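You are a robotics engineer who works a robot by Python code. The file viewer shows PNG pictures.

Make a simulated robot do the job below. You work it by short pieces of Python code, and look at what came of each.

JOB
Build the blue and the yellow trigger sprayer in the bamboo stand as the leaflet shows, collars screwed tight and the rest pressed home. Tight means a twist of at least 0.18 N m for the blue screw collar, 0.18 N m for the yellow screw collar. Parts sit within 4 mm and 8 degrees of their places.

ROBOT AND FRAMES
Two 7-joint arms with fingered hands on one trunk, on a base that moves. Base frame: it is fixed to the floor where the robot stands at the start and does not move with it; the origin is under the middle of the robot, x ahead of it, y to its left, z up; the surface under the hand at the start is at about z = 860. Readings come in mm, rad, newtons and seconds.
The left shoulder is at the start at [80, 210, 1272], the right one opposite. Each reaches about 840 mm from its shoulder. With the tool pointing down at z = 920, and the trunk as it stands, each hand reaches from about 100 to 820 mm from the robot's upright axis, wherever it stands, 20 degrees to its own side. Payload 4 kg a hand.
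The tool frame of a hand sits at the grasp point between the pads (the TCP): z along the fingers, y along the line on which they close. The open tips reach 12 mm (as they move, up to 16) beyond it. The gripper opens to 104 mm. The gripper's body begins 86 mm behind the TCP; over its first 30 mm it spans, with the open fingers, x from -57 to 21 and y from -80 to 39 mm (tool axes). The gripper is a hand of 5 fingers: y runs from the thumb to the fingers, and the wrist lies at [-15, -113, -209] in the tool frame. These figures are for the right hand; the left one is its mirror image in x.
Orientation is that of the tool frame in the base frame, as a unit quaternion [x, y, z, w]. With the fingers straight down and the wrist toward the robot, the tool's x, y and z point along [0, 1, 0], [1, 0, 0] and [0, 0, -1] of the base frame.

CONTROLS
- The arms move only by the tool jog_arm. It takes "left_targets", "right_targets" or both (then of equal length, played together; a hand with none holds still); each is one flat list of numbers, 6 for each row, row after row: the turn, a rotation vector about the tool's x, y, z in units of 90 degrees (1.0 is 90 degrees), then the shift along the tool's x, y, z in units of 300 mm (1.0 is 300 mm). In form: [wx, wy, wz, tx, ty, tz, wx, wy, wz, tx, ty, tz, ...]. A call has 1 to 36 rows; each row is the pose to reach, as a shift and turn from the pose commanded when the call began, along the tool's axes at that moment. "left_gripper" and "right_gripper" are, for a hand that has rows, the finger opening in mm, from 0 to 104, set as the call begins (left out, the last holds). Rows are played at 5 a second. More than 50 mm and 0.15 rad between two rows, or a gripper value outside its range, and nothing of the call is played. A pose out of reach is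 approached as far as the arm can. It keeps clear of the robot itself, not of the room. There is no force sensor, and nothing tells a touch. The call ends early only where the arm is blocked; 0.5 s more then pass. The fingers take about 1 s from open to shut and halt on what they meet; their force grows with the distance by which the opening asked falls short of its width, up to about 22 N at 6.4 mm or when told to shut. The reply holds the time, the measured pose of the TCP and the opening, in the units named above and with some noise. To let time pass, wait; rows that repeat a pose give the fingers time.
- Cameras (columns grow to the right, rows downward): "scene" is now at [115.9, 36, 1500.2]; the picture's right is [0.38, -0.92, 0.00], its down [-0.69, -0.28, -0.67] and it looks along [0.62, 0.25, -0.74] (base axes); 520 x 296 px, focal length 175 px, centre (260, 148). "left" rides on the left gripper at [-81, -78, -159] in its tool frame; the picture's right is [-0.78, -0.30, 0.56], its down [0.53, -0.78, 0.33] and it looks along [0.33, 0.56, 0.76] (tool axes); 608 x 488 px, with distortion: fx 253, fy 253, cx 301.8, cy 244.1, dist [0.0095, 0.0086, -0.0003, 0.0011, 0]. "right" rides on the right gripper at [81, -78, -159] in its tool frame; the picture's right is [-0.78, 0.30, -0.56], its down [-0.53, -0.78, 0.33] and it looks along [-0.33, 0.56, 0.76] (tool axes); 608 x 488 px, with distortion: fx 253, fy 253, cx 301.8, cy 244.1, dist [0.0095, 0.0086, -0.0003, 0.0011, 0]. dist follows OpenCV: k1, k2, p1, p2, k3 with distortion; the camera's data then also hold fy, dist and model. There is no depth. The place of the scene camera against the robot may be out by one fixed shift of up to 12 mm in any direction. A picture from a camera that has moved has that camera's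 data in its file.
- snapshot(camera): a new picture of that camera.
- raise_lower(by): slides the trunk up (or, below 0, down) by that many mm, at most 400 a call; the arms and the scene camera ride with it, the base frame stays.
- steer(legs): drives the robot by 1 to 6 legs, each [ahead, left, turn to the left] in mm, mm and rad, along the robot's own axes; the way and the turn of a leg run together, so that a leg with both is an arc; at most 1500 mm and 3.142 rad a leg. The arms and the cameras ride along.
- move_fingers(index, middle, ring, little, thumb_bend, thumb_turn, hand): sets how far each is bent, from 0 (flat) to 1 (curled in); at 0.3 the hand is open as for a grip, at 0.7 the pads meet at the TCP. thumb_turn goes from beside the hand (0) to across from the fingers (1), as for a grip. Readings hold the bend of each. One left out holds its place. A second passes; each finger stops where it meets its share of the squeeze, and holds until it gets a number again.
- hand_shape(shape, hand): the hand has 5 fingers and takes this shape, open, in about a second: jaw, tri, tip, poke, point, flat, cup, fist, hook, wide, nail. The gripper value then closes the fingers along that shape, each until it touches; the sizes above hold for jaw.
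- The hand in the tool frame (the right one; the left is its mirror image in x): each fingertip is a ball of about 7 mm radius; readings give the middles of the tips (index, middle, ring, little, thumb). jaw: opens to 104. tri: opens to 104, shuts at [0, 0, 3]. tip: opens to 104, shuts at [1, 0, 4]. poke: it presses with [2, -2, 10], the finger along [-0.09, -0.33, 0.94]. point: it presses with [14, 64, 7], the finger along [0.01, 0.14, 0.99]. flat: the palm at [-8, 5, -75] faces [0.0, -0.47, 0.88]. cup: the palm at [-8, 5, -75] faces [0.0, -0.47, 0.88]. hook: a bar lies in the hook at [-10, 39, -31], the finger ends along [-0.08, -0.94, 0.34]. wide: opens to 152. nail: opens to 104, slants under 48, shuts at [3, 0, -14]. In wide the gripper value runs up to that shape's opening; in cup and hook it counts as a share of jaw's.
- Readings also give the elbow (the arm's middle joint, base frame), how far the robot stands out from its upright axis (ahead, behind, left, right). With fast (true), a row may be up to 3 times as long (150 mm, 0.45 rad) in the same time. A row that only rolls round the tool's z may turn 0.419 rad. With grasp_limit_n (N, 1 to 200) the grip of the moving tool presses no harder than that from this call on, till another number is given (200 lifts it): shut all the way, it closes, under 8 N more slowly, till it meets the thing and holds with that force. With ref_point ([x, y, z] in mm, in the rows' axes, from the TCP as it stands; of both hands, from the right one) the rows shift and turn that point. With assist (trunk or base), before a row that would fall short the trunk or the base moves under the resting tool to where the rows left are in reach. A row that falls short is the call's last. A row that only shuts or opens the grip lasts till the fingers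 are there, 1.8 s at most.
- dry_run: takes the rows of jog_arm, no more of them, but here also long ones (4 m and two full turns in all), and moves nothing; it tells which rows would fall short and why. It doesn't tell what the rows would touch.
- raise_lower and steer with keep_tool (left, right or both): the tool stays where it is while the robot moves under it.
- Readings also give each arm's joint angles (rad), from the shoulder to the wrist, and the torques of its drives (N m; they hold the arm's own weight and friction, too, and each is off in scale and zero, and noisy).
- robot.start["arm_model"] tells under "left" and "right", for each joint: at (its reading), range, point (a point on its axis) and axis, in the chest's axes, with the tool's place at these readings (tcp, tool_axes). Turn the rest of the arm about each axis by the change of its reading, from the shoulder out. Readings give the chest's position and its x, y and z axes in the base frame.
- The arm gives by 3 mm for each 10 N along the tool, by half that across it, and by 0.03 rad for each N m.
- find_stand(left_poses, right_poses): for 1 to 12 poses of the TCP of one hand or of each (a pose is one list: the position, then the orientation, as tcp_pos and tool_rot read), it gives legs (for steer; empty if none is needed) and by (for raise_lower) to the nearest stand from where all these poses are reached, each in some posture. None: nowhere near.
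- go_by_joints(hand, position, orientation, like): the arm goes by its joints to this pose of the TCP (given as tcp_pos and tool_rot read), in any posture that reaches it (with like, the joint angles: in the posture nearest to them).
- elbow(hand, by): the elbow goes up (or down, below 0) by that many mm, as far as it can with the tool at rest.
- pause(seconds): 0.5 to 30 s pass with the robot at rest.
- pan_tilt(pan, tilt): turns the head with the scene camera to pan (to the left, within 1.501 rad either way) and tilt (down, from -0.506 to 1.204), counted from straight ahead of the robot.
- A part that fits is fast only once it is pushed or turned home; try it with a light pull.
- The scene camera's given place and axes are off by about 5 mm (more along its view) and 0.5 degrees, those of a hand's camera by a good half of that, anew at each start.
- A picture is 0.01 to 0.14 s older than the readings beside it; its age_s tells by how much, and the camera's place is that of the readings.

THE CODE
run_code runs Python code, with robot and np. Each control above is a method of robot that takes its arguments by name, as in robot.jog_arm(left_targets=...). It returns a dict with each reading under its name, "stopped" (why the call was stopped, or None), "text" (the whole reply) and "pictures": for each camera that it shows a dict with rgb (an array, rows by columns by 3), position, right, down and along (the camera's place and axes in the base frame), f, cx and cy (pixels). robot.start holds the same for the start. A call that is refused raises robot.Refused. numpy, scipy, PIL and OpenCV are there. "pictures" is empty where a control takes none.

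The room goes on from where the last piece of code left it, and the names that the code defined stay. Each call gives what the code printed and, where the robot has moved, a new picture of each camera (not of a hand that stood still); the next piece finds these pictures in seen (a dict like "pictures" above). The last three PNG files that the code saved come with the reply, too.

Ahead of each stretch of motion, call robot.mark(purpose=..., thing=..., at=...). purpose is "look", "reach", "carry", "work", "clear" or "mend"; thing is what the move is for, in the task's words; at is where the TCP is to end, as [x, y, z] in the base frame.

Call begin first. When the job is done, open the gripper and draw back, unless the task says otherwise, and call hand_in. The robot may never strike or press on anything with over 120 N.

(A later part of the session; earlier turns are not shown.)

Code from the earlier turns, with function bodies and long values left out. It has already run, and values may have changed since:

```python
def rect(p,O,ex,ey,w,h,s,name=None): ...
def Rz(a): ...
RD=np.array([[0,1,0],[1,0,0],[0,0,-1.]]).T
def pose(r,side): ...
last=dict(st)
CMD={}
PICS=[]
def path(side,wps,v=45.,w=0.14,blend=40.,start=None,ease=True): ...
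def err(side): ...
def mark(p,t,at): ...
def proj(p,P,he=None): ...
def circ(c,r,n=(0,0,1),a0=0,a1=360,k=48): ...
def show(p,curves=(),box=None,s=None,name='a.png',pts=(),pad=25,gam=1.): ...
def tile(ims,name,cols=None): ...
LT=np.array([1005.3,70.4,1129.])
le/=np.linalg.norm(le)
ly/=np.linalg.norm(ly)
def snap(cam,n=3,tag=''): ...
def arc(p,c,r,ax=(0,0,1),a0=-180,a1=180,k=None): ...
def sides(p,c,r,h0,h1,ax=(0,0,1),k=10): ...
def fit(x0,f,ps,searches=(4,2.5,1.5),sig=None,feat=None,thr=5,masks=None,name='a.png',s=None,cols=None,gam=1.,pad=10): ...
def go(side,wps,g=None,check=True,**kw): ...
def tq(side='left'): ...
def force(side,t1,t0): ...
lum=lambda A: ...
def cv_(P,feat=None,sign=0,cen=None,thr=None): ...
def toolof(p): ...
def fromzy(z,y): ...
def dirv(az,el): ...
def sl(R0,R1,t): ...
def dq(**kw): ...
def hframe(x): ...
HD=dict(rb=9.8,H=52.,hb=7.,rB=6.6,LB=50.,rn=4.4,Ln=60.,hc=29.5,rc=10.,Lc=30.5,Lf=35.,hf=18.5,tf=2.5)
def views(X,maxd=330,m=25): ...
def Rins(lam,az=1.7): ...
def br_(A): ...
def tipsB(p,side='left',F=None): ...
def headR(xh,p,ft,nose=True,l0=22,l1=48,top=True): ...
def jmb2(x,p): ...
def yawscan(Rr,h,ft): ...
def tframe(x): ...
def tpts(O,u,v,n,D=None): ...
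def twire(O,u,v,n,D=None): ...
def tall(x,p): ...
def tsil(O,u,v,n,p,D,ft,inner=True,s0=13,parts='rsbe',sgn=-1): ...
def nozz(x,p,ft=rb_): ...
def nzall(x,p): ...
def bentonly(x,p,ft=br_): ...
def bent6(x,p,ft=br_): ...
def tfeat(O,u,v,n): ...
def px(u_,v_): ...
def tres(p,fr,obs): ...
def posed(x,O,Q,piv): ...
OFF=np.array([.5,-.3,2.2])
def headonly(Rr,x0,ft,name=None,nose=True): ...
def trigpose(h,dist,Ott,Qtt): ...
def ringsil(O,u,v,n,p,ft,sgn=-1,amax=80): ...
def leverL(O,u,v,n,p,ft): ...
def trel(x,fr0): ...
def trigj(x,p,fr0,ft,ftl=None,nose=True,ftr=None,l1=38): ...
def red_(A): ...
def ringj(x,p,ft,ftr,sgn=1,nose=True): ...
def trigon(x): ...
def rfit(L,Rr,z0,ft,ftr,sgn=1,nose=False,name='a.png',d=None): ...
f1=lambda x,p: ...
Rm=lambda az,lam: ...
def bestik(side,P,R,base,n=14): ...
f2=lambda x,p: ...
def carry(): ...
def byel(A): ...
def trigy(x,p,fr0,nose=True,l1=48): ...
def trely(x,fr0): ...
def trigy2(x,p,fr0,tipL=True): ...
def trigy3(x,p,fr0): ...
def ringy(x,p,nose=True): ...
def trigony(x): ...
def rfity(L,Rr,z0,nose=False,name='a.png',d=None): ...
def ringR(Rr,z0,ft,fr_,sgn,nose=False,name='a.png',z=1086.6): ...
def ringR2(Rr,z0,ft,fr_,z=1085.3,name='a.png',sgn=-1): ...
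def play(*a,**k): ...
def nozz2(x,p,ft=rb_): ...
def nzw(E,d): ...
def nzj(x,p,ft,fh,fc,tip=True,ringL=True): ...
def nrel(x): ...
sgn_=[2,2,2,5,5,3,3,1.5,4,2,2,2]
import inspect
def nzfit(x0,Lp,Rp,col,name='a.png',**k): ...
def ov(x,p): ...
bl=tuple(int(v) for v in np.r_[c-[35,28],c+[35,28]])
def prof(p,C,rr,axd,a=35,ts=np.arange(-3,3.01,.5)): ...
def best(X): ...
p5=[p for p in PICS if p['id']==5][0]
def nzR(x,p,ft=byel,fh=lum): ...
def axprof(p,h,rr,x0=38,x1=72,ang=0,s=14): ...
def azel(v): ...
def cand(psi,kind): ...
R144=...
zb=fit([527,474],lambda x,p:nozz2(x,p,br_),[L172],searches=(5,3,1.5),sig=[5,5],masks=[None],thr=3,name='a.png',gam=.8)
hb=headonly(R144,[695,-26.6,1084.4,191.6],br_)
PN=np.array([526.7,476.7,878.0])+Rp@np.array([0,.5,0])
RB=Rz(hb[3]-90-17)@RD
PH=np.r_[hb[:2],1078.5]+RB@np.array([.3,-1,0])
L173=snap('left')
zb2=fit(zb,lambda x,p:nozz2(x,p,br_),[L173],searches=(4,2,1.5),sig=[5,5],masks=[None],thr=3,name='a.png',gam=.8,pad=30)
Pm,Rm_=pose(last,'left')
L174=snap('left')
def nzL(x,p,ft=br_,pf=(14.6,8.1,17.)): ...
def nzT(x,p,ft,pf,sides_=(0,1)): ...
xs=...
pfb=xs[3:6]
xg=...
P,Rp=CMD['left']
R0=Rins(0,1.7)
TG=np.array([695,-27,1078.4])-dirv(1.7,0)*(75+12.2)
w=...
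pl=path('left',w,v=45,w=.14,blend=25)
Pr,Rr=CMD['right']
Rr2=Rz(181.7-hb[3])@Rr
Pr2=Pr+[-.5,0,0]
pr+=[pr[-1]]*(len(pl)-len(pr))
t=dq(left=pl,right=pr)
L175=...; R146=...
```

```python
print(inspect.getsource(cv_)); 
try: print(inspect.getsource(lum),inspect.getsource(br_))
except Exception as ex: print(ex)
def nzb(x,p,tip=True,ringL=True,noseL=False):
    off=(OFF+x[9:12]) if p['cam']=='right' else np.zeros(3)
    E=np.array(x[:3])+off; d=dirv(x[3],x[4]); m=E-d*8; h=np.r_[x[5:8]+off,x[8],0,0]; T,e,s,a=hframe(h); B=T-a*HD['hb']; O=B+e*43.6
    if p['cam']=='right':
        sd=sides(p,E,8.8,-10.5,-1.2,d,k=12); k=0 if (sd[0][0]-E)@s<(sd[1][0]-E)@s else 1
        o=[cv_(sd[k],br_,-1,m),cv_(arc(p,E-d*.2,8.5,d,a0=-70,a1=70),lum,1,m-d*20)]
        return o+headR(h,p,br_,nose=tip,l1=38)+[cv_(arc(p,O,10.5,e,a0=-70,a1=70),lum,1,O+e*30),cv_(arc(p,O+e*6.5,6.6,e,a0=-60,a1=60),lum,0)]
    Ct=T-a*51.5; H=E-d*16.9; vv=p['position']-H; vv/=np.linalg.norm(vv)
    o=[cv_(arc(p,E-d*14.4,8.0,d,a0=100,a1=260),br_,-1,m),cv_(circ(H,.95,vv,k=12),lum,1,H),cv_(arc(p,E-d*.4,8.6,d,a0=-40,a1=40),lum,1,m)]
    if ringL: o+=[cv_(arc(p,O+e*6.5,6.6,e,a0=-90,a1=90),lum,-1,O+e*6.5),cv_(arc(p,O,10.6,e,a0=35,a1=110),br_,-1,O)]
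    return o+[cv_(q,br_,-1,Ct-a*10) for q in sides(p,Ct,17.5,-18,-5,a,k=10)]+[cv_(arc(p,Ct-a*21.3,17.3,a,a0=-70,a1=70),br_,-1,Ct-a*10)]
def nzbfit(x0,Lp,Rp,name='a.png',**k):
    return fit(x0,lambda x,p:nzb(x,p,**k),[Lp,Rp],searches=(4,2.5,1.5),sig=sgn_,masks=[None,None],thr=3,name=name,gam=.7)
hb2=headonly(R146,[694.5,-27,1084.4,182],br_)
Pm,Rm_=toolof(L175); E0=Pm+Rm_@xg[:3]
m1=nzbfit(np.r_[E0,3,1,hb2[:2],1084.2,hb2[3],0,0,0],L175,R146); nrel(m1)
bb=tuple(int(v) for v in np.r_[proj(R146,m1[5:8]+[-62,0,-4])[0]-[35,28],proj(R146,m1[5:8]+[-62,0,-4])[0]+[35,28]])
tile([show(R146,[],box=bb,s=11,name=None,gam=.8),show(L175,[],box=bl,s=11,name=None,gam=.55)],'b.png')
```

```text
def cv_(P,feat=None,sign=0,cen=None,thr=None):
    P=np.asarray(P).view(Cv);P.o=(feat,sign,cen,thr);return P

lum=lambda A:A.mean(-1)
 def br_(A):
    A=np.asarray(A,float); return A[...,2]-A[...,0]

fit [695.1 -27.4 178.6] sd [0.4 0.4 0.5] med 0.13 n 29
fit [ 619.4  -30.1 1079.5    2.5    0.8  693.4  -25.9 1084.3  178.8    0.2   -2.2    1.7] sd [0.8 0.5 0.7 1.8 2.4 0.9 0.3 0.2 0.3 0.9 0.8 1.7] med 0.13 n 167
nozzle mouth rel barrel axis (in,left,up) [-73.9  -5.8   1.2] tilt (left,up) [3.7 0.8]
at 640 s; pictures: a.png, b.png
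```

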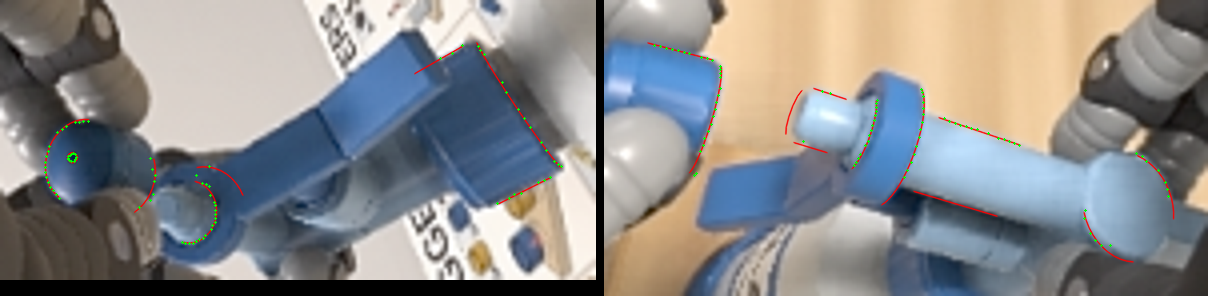

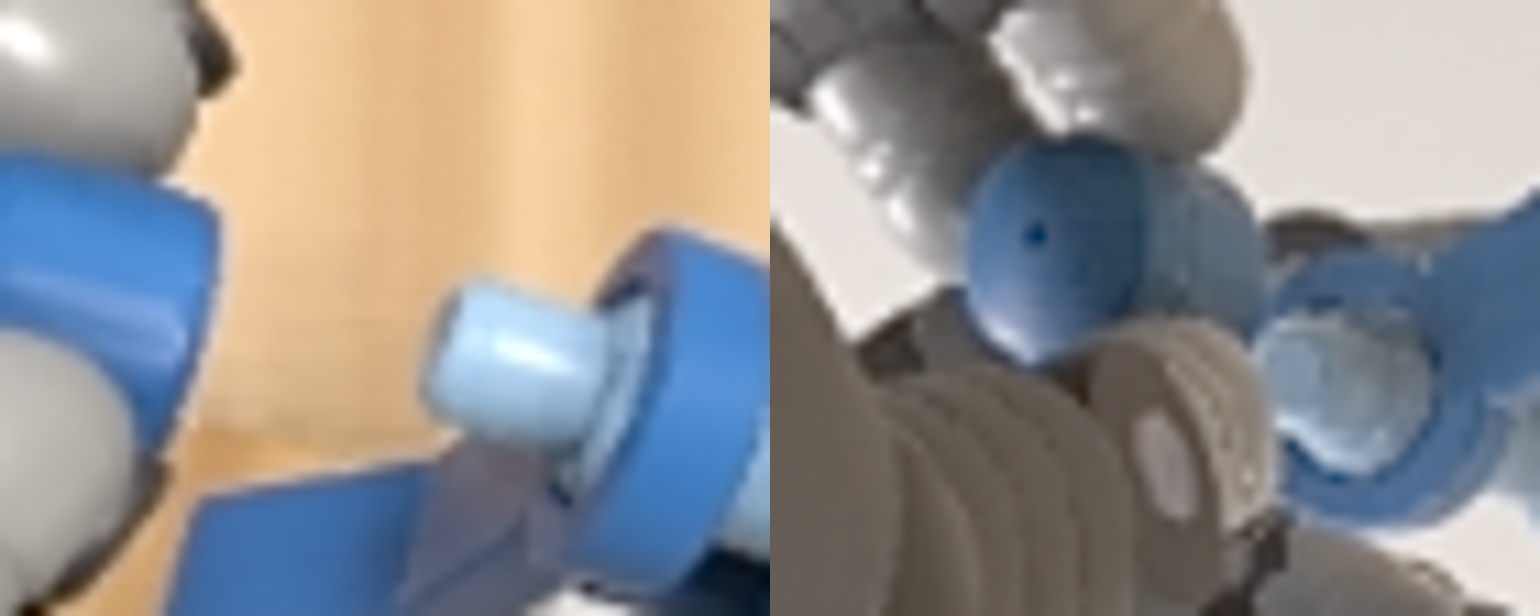

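```python
E,d,B,e=nrel(m1)
Pr,Rr=CMD['right']; Rr2=Rz(3)@Rr
e2=Rz(3)@e
P,R=CMD['left']; P2=P+(B+e2*63.2+[0,0,.6]-E); print(P2-P)
mark('carry','blue nozzle',P2)
pl=path('left',[(P2,None)],v=4); n=len(pl)
pr=[(Pr,sl(Rr,Rr2,min(1,(i+1)/2))) for i in range(n)]
r=play(left=pl,right=pr)
L176=snap('left'); R147=snap('right')
x0=m1.copy(); x0[:3]+=P2-P; x0[8]+=3
m2=nzbfit(x0,L176,R147); nrel(m2)
tile([show(R147,[],box=bb,s=11,name=None,gam=.8),show(L176,[],box=bl,s=11,name=None,gam=.55)],'b.png')
```

```text
nozzle mouth rel barrel axis (in,left,up) [-73.9  -5.8   1.2] tilt (left,up) [3.7 0.8]
[10.8  2.2 -0.6]
left at [ 617.1  -27.8 1078.6] err [-1.5 -0.4  0.8] [-0.1 -0.3  0.2] open 7.4
right at [ 694.6  -29.2 1078. ] err [-0.  -1.7 -0.5] [0.  0.1 0.2] open 12.2
fit [ 627.3  -26.9 1077.7    2.6    1.   692.6  -26.1 1083.7  183.9    2.5   -2.     0.7] sd [0.8 0.5 0.7 1.6 2.2 0.8 0.3 0.2 0.3 0.9 0.7 1.4] med 0.12 n 171
nozzle mouth rel barrel axis (in,left,up) [-65.3   3.7   0. ] tilt (left,up) [-1.4  1. ]
at 643 s; pictures: scene, left, a.png, b.png
```

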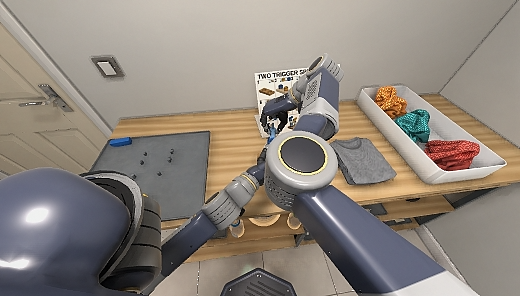

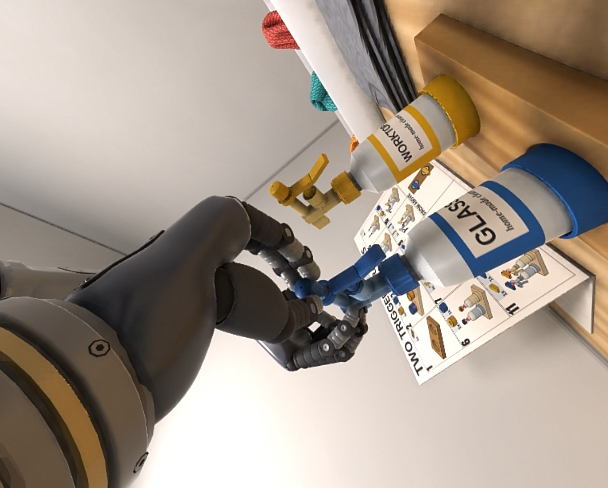

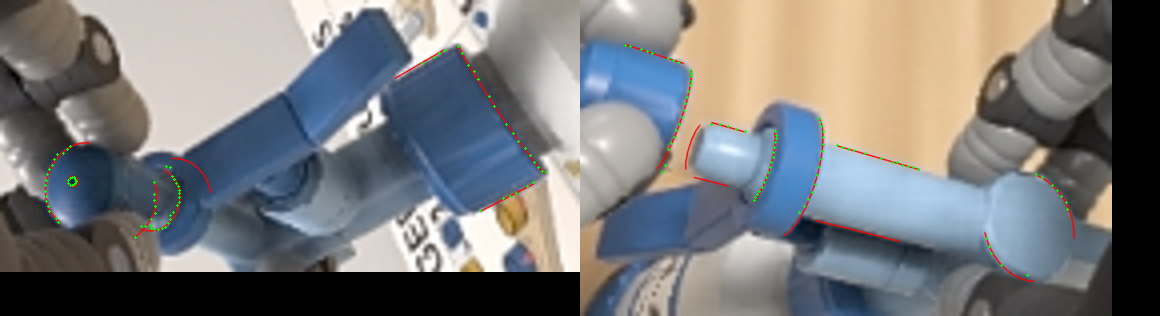

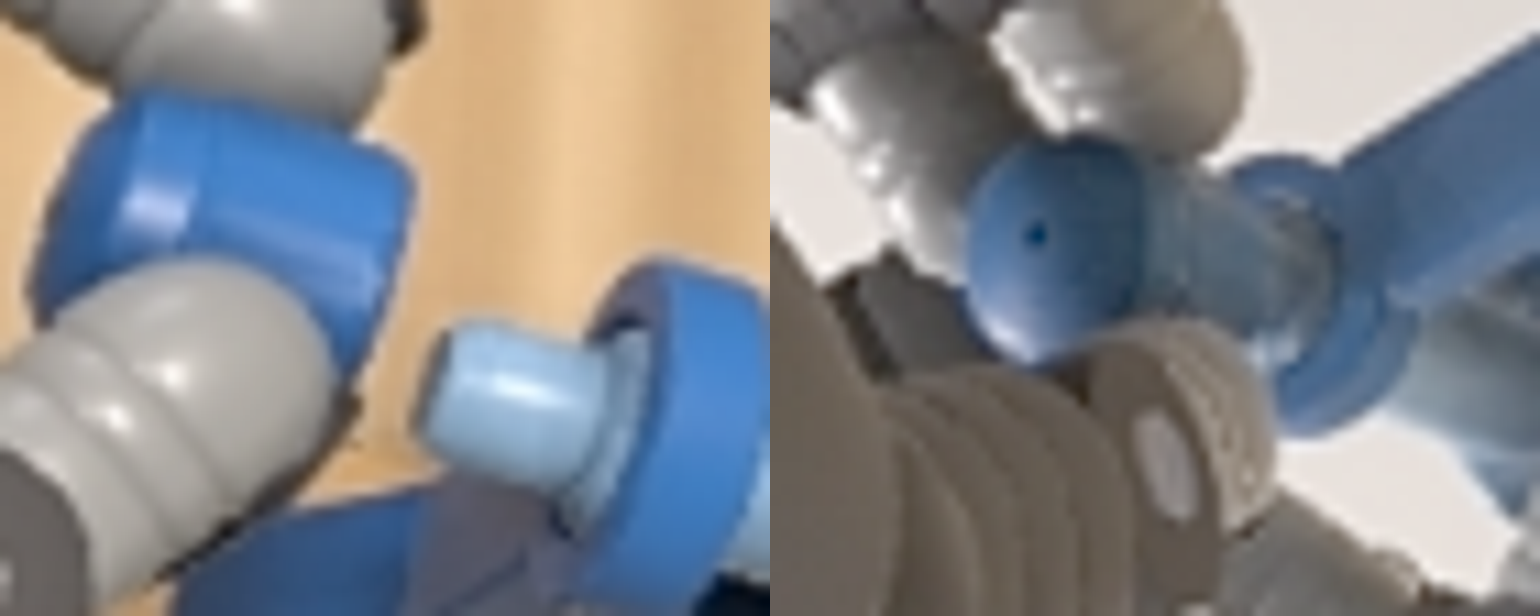

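```python
E,d,B,e=nrel(m2)
P,R=CMD['left']; s_=np.cross([0,0,1.],-e)
D=B+e*62.3+s_*.4+[0,0,.7]-E; D[1]-=.6; print(D)
mark('carry','blue nozzle',P+D)
r=go('left',[(P+D,None)],v=2)
L177=snap('left'); R148=snap('right')
x0=m2.copy(); x0[:3]+=D
m3=nzbfit(x0,L177,R148,tip=False); nrel(m3)
tile([show(R148,[],box=bb,s=11,name=None,gam=.8),show(L177,[],box=bl,s=11,name=None,gam=.55)],'b.png')
```

```text
nozzle mouth rel barrel axis (in,left,up) [-65.3   3.7   0. ] tilt (left,up) [-1.4  1. ]
[ 3.2 -3.7  0.7]
left at [ 620.2  -30.6 1080.7] err [-1.6  0.5  2.2] [-0.1 -0.2  0.2] open 7.4
fit [ 630.9  -30.6 1079.2    2.8    0.   692.   -26.2 1084.5  183.8    3.1   -2.3    0.4] sd [0.8 0.5 0.7 1.7 2.7 0.8 0.3 0.2 0.3 0.9 0.6 1.2] med 0.13 n 164
nozzle mouth rel barrel axis (in,left,up) [-61.2  -0.3   0.7] tilt (left,up) [-1.  0.]
at 644 s; pictures: scene, left, a.png, b.png
```

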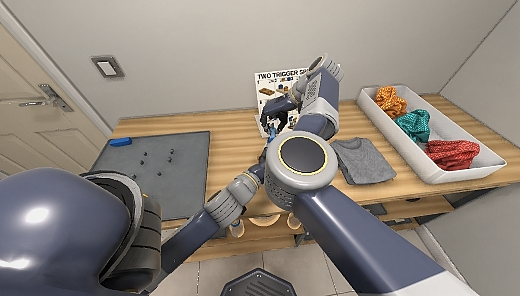

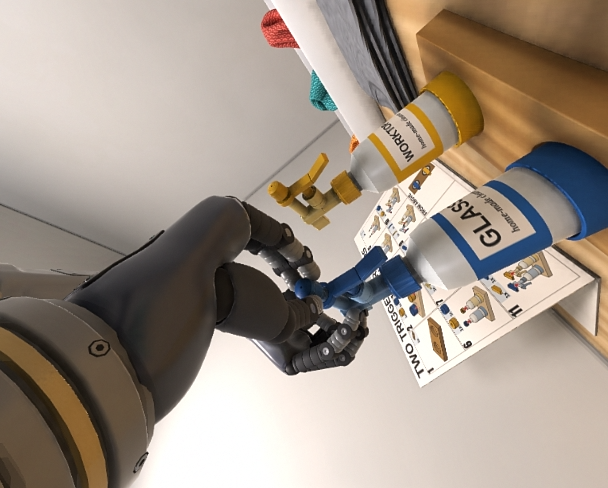

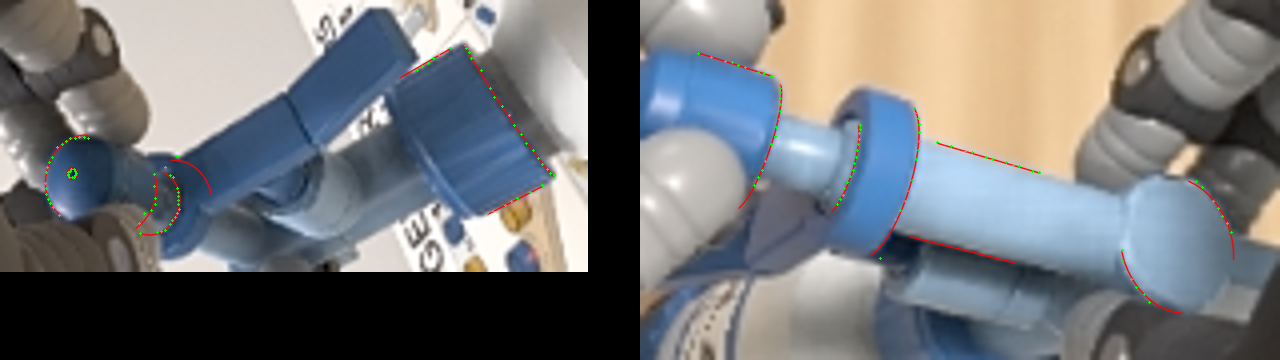

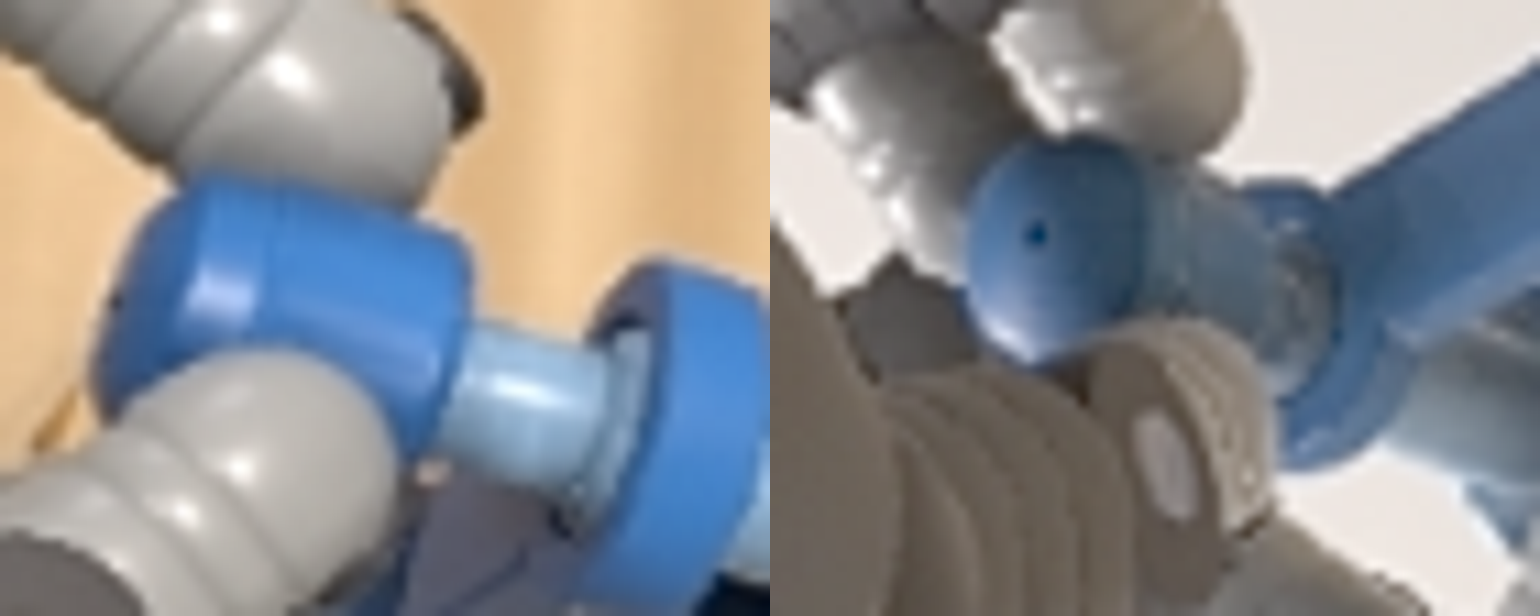

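```python
E,d,B,e=nrel(m3)
tL0=tq('left'); tR0=tq('right')
P,R=CMD['left']
mark('carry','blue nozzle',P-e*5.5)
r=go('left',[(P-e*.7+[0,.8,0],None),(P-e*5.5+[0,.9,0],None)],v=1.8,blend=.5)
print(force('left',tq('left'),tL0),force('right',tq('right'),tR0),err('right'))
L178=snap('left'); R149=snap('right')
x0=m3.copy(); x0[:3]+=-e*4
m4=nzbfit(x0,L178,R149,tip=False,ringL=False); nrel(m4)
tile([show(R149,[],box=bb,s=11,name=None,gam=.8),show(L178,[],box=bl,s=11,name=None,gam=.55)],'b.png')
```

```text
nozzle mouth rel barrel axis (in,left,up) [-61.2  -0.3   0.7] tilt (left,up) [-1.  0.]
left at [ 624.5  -30.  1078.1] err [-2.8 -0.2 -0.4] [ 0.  -0.2  0.1] open 7.4
[2.2 0.6 0.1] [-0.7 -0.4 -0.9] (array([ 1.3, -1. , -0.2]), array([-0.1,  0.2,  0.1]))
fit [ 635.2  -29.2 1077.9    3.3    0.6  693.3  -26.  1083.6  183.4    2.8   -1.8    0.6] sd [1.2 0.7 0.9 1.7 2.6 1.3 0.4 0.2 0.5 1.4 0.7 1.3] med 0.13 n 135
nozzle mouth rel barrel axis (in,left,up) [-58.1   0.2   0.3] tilt (left,up) [-0.   0.6]
at 645 s; pictures: scene, left, a.png, b.png
```

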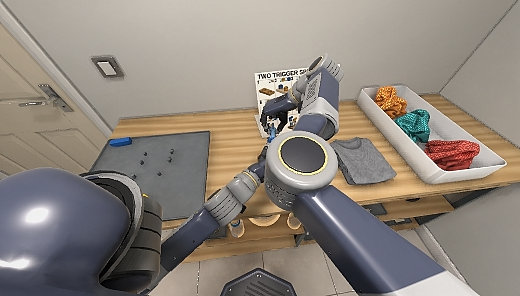

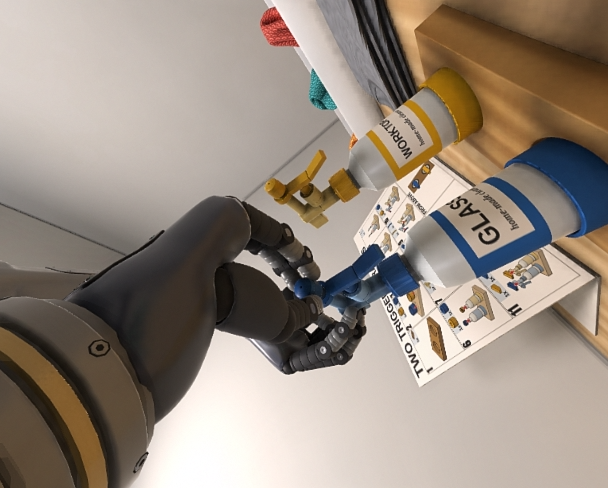

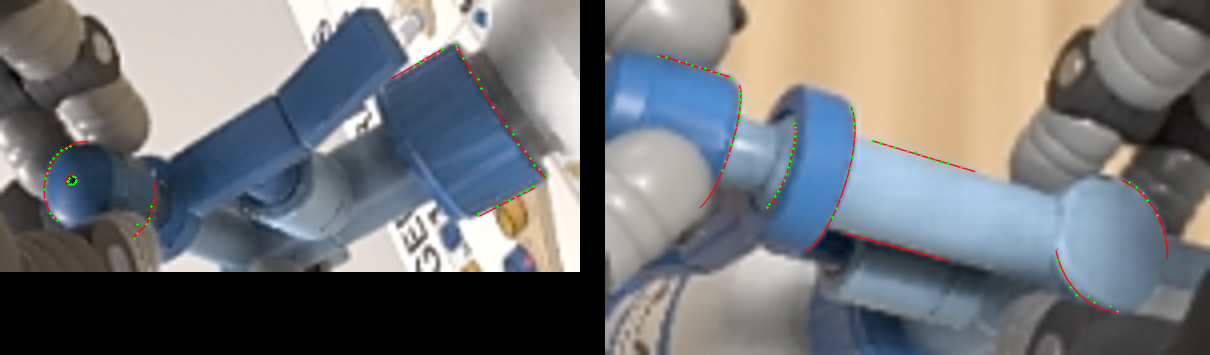

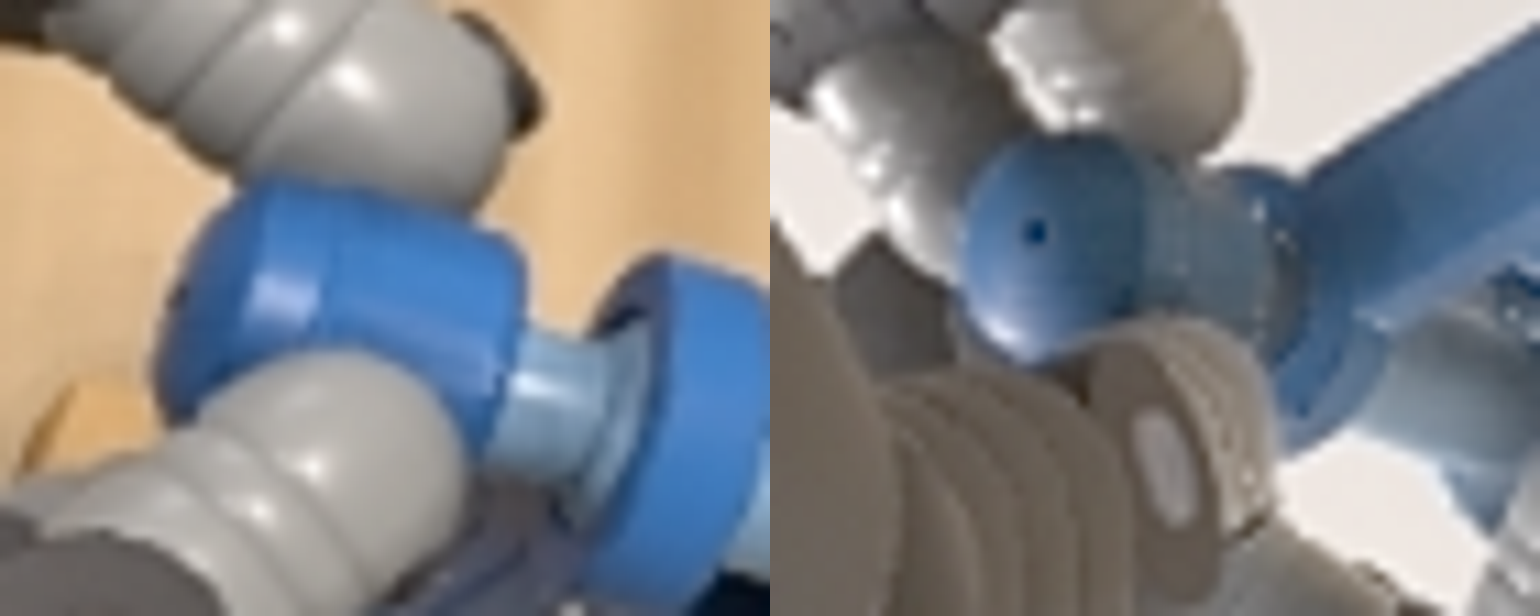

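```python
E,d,B,e=nrel(m4)
P,R=CMD['left']; Pr,Rr=CMD['right']
D=-e*14+[0,1.0,-.8]
mark('work','blue nozzle',P-e*8)
r=play(left=[(P+D*.08,R),(P+D*.16,R)],lg=0,grasp_limit_n=200)
pl=path('left',[(P+D,None)],v=2); n=len(pl)
pr=[(Pr+e*3.5*(i+1)/n,Rr) for i in range(n)]
r=play(left=pl,right=pr)
print(force('left',tq('left'),tL0),force('right',tq('right'),tR0),err('right'))
L179=snap('left'); R150=snap('right')
def seatview(p,x0,ft):
    h=fit(x0,lambda x,p:headR(np.r_[x[:2],1086.,x[2],0,0],p,ft,nose=False,l1=38),[p],searches=(5,3,1.5),sig=[4,4,5],masks=[None],thr=3)
    h=np.r_[h[:2],1086,h[2],0,0]
    return [axprof(p,h,8.5),axprof(p,h,10.5),show(p,[],box=bb,s=8,name=None,gam=.8)]
tile(seatview(R150,[698,-27.5,184],br_),'a.png',3)
```

```text
nozzle mouth rel barrel axis (in,left,up) [-58.1   0.2   0.3] tilt (left,up) [-0.   0.6]
left at [ 626.1  -30.7 1079.8] err [-3.5 -1.2  1.5] [-0.1 -0.2  0.2] open 6.6
left at [ 636.   -29.1 1080.1] err [-5.3 -1.1  2.4] [-0.3 -0.2 -0.2] open 6.6
right at [ 696.1  -28.7 1078.6] err [ 5.  -1.   0.1] [ 0.1 -0.1 -0.1] open 11.7
[14.5  3.2 -0.6] [-9.6 -0.  -1.2] (array([ 5. , -1. ,  0.1]), array([ 0.1, -0.1, -0.1]))
fit [698.8 -26.2 184.1] sd [0.6 0.4 0.9] med 0.1 n 27
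at 647 s; pictures: scene, left, a.png
```

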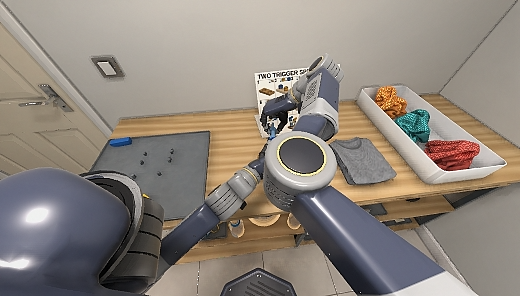

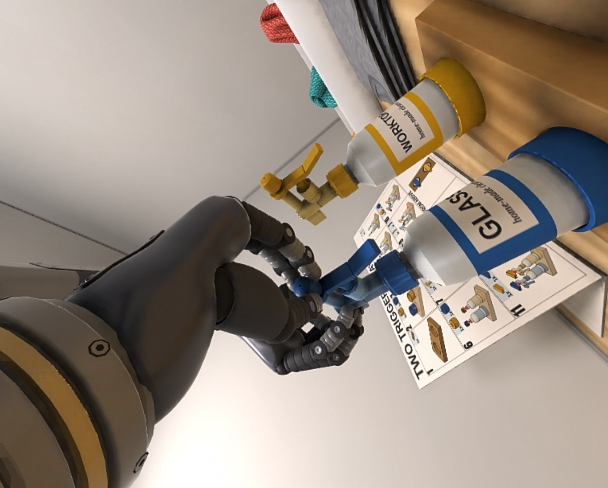

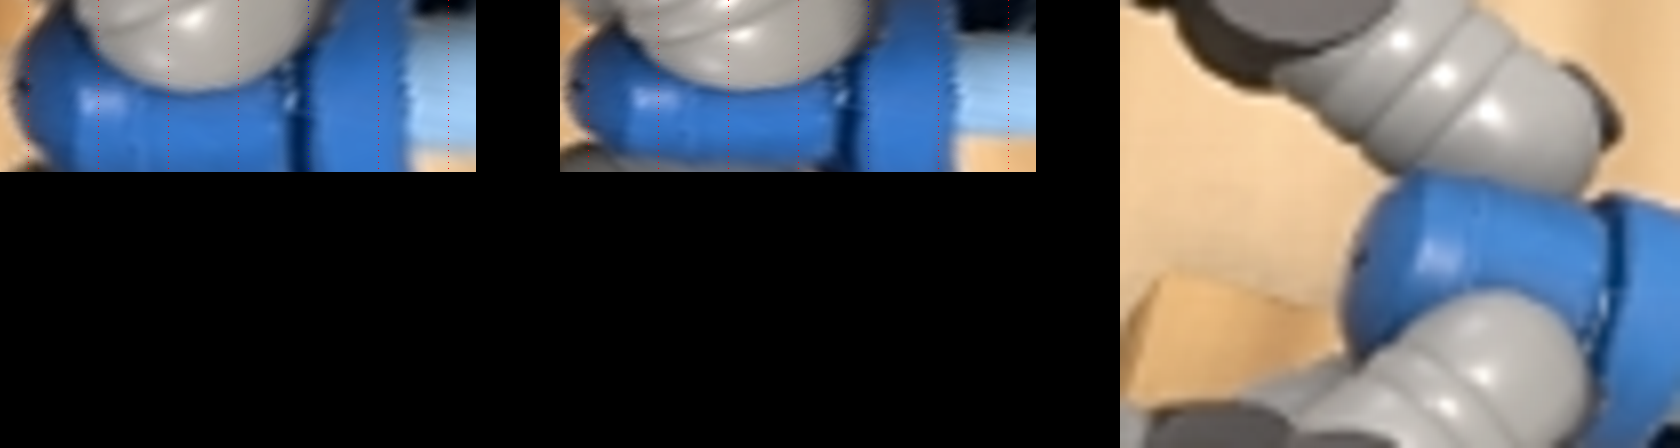

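```python
P,R=CMD['left']; Pr,Rr=CMD['right']
mark('work','blue nozzle',P-e*2)
P2=P+e*14.5+[0,-.6,.8]; Pr2=Pr-e*3.5
p1=[(P-e*1.5,R),(P-e*3,R),(P-e*3.3,R)]
p2=path('left',[(P2,None)],v=4,start=p1[-1]); n=len(p2)
pr=[(Pr,Rr)]*3+[(Pr+(Pr2-Pr)*(i+1)/n,Rr) for i in range(n)]
r=play(left=p1+p2,right=pr)
print(force('left',tq('left'),tL0),force('right',tq('right'),tR0),err('right'))
L180=snap('left'); R151=snap('right')
tile(seatview(R151,[694,-27.5,183],br_),'a.png',3)
```

```text
left at [ 627.1  -28.6 1077.5] err [ 0.3  0.8 -1. ] [ 0.2 -0.2  0.6] open 6.3
right at [ 692.8  -27.7 1077.3] err [-1.8 -0.2 -1.2] [0.  0.5 0.5] open 11.6
[-12.1   0.8   0. ] [ 6.9  0.8 -2.9] (array([-1.8, -0.2, -1.2]), array([0. , 0.5, 0.5]))
fit [691.1 -26.9 182.3] sd [0.7 0.4 0.8] med 0.19 n 19
at 649 s; pictures: scene, right, left, a.png
```

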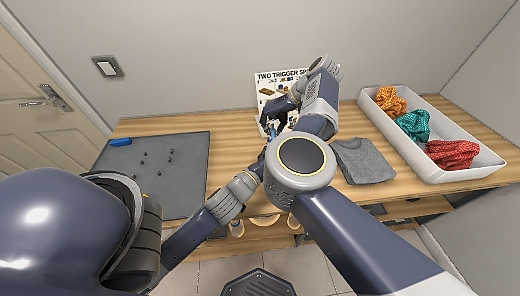

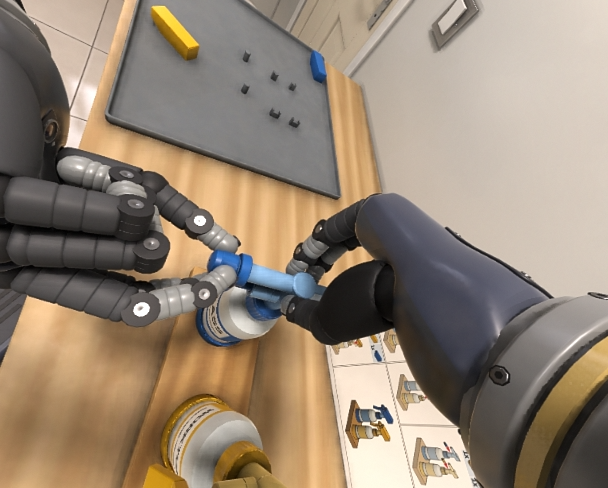

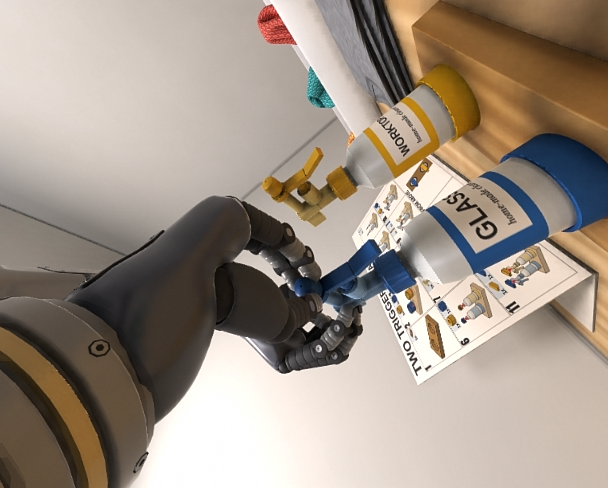

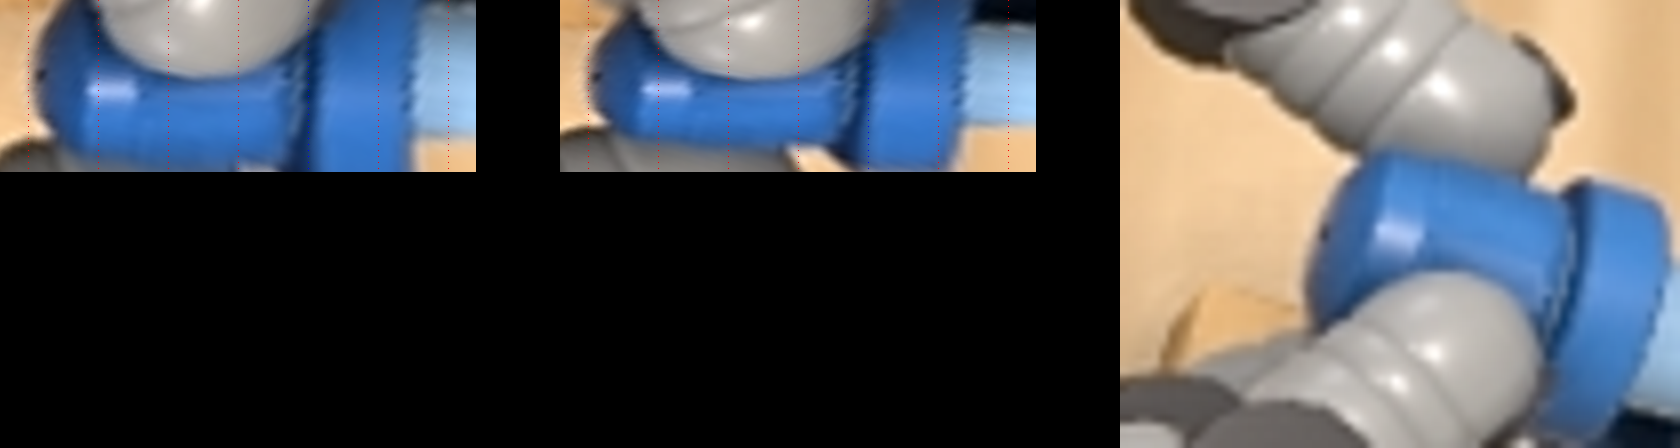

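```python
P,R=CMD['left']
mark('clear','blue nozzle',[596,-28,1080])
pl=[(P+[3.5,0,0],R),(P+[4.5,0,0],R),(P+[4,0,0],R)]+path('left',[([596,-29,1080],None)],v=12,start=(P+[4,0,0],R))
r=play(left=pl,lg=34)
print(err('right'))
L181=snap('left'); R152=snap('right')
tile(seatview(R152,[695,-27.5,183],br_),'a.png',3)
pp={p['id']:p for p in PICS}
YS=np.array([472,437,880.]); BS=np.array([763,694,880.])
print('yellow open end',views(YS+dirv(154.6,0)*38,maxd=420))
print('blue',views(BS,maxd=450))
```

```text
left at [ 594.7  -28.5 1079.8] err [-1.3  0.5 -0.2] [-0.1 -0.   0.2] open 34.6
(array([-0.3, -0.4, -0.5]), array([0.1, 0.1, 0.2]))
fit [694.8 -26.4 183.2] sd [0.6 0.4 0.9] med 0.14 n 24
yellow open end [(39, 331, -2, 84), (40, 292, -2, 84), (214, 216, 88, 56), (216, 189, 88, 51), (217, 189, 88, 51), (218, 230, 87, 59), (395, 212, -62, 64), (397, 180, -61, 59), (399, 181, -60, 59)]
blue [(58, 417, -147, 51), (66, 429, -76, 25), (68, 417, -75, 22), (69, 417, -75, 22), (70, 438, -75, 27), (79, 348, -137, 31), (247, 448, -85, 33), (333, 238, -129, 29), (334, 232, -129, 26), (335, 231, -129, 26), (336, 247, -129, 32)]
at 651 s; pictures: scene, right, left, a.png
```

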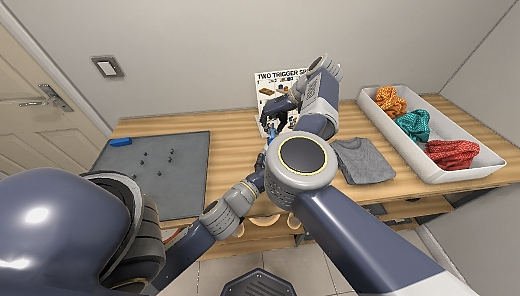

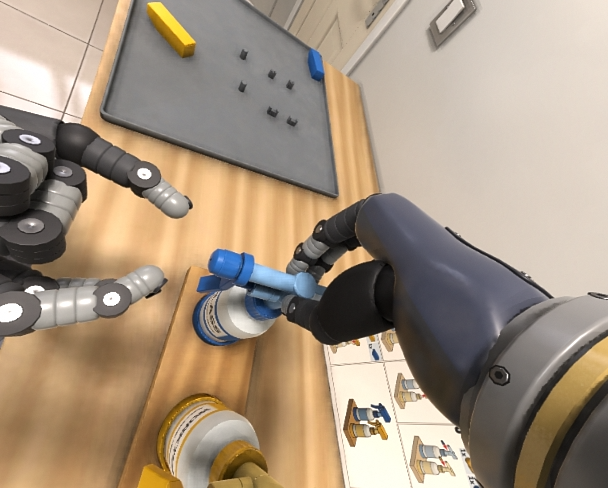

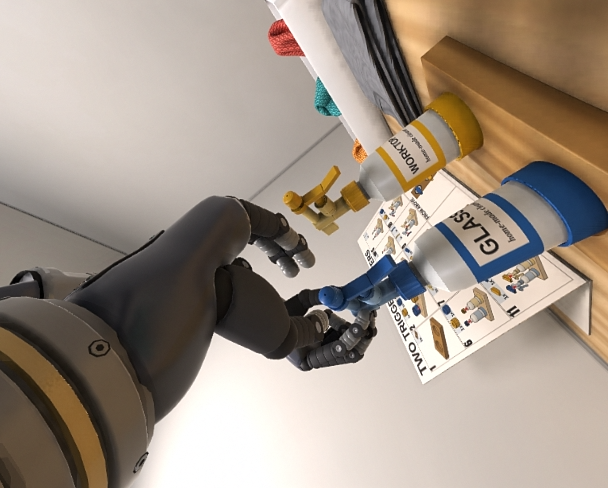

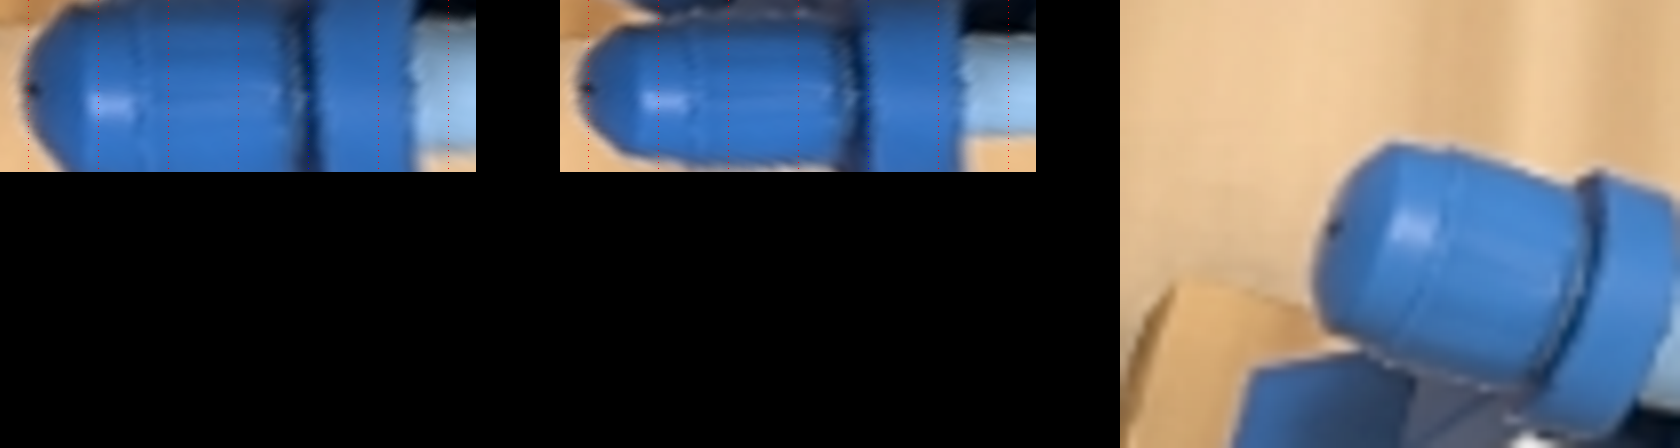

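```python
def crop(p,X,r=50,s=None,gam=.8):
    c=proj(p,X)[0]; rr=r*253/np.linalg.norm(X-p['position'])*1.15
    return show(p,[],box=tuple(int(v) for v in np.r_[c-rr,c+rr]),s=s or max(1,int(520/(2*rr))),name=None,gam=gam)
tile([crop(pp[i],YS) for i in (214,216,218,40,397,395)],'a.png',3)
tile([crop(pp[i],BS) for i in (58,68,79,333,335,336)],'b.png',3)
tile([rect(p5,LT+le*25+ly*205,le,ly,75,45,14),rect(p5,LT+le*135+ly*208,le,ly,65,45,14)],'c.png',1)
```

```text
at 651 s; pictures: a.png, b.png, c.png
```

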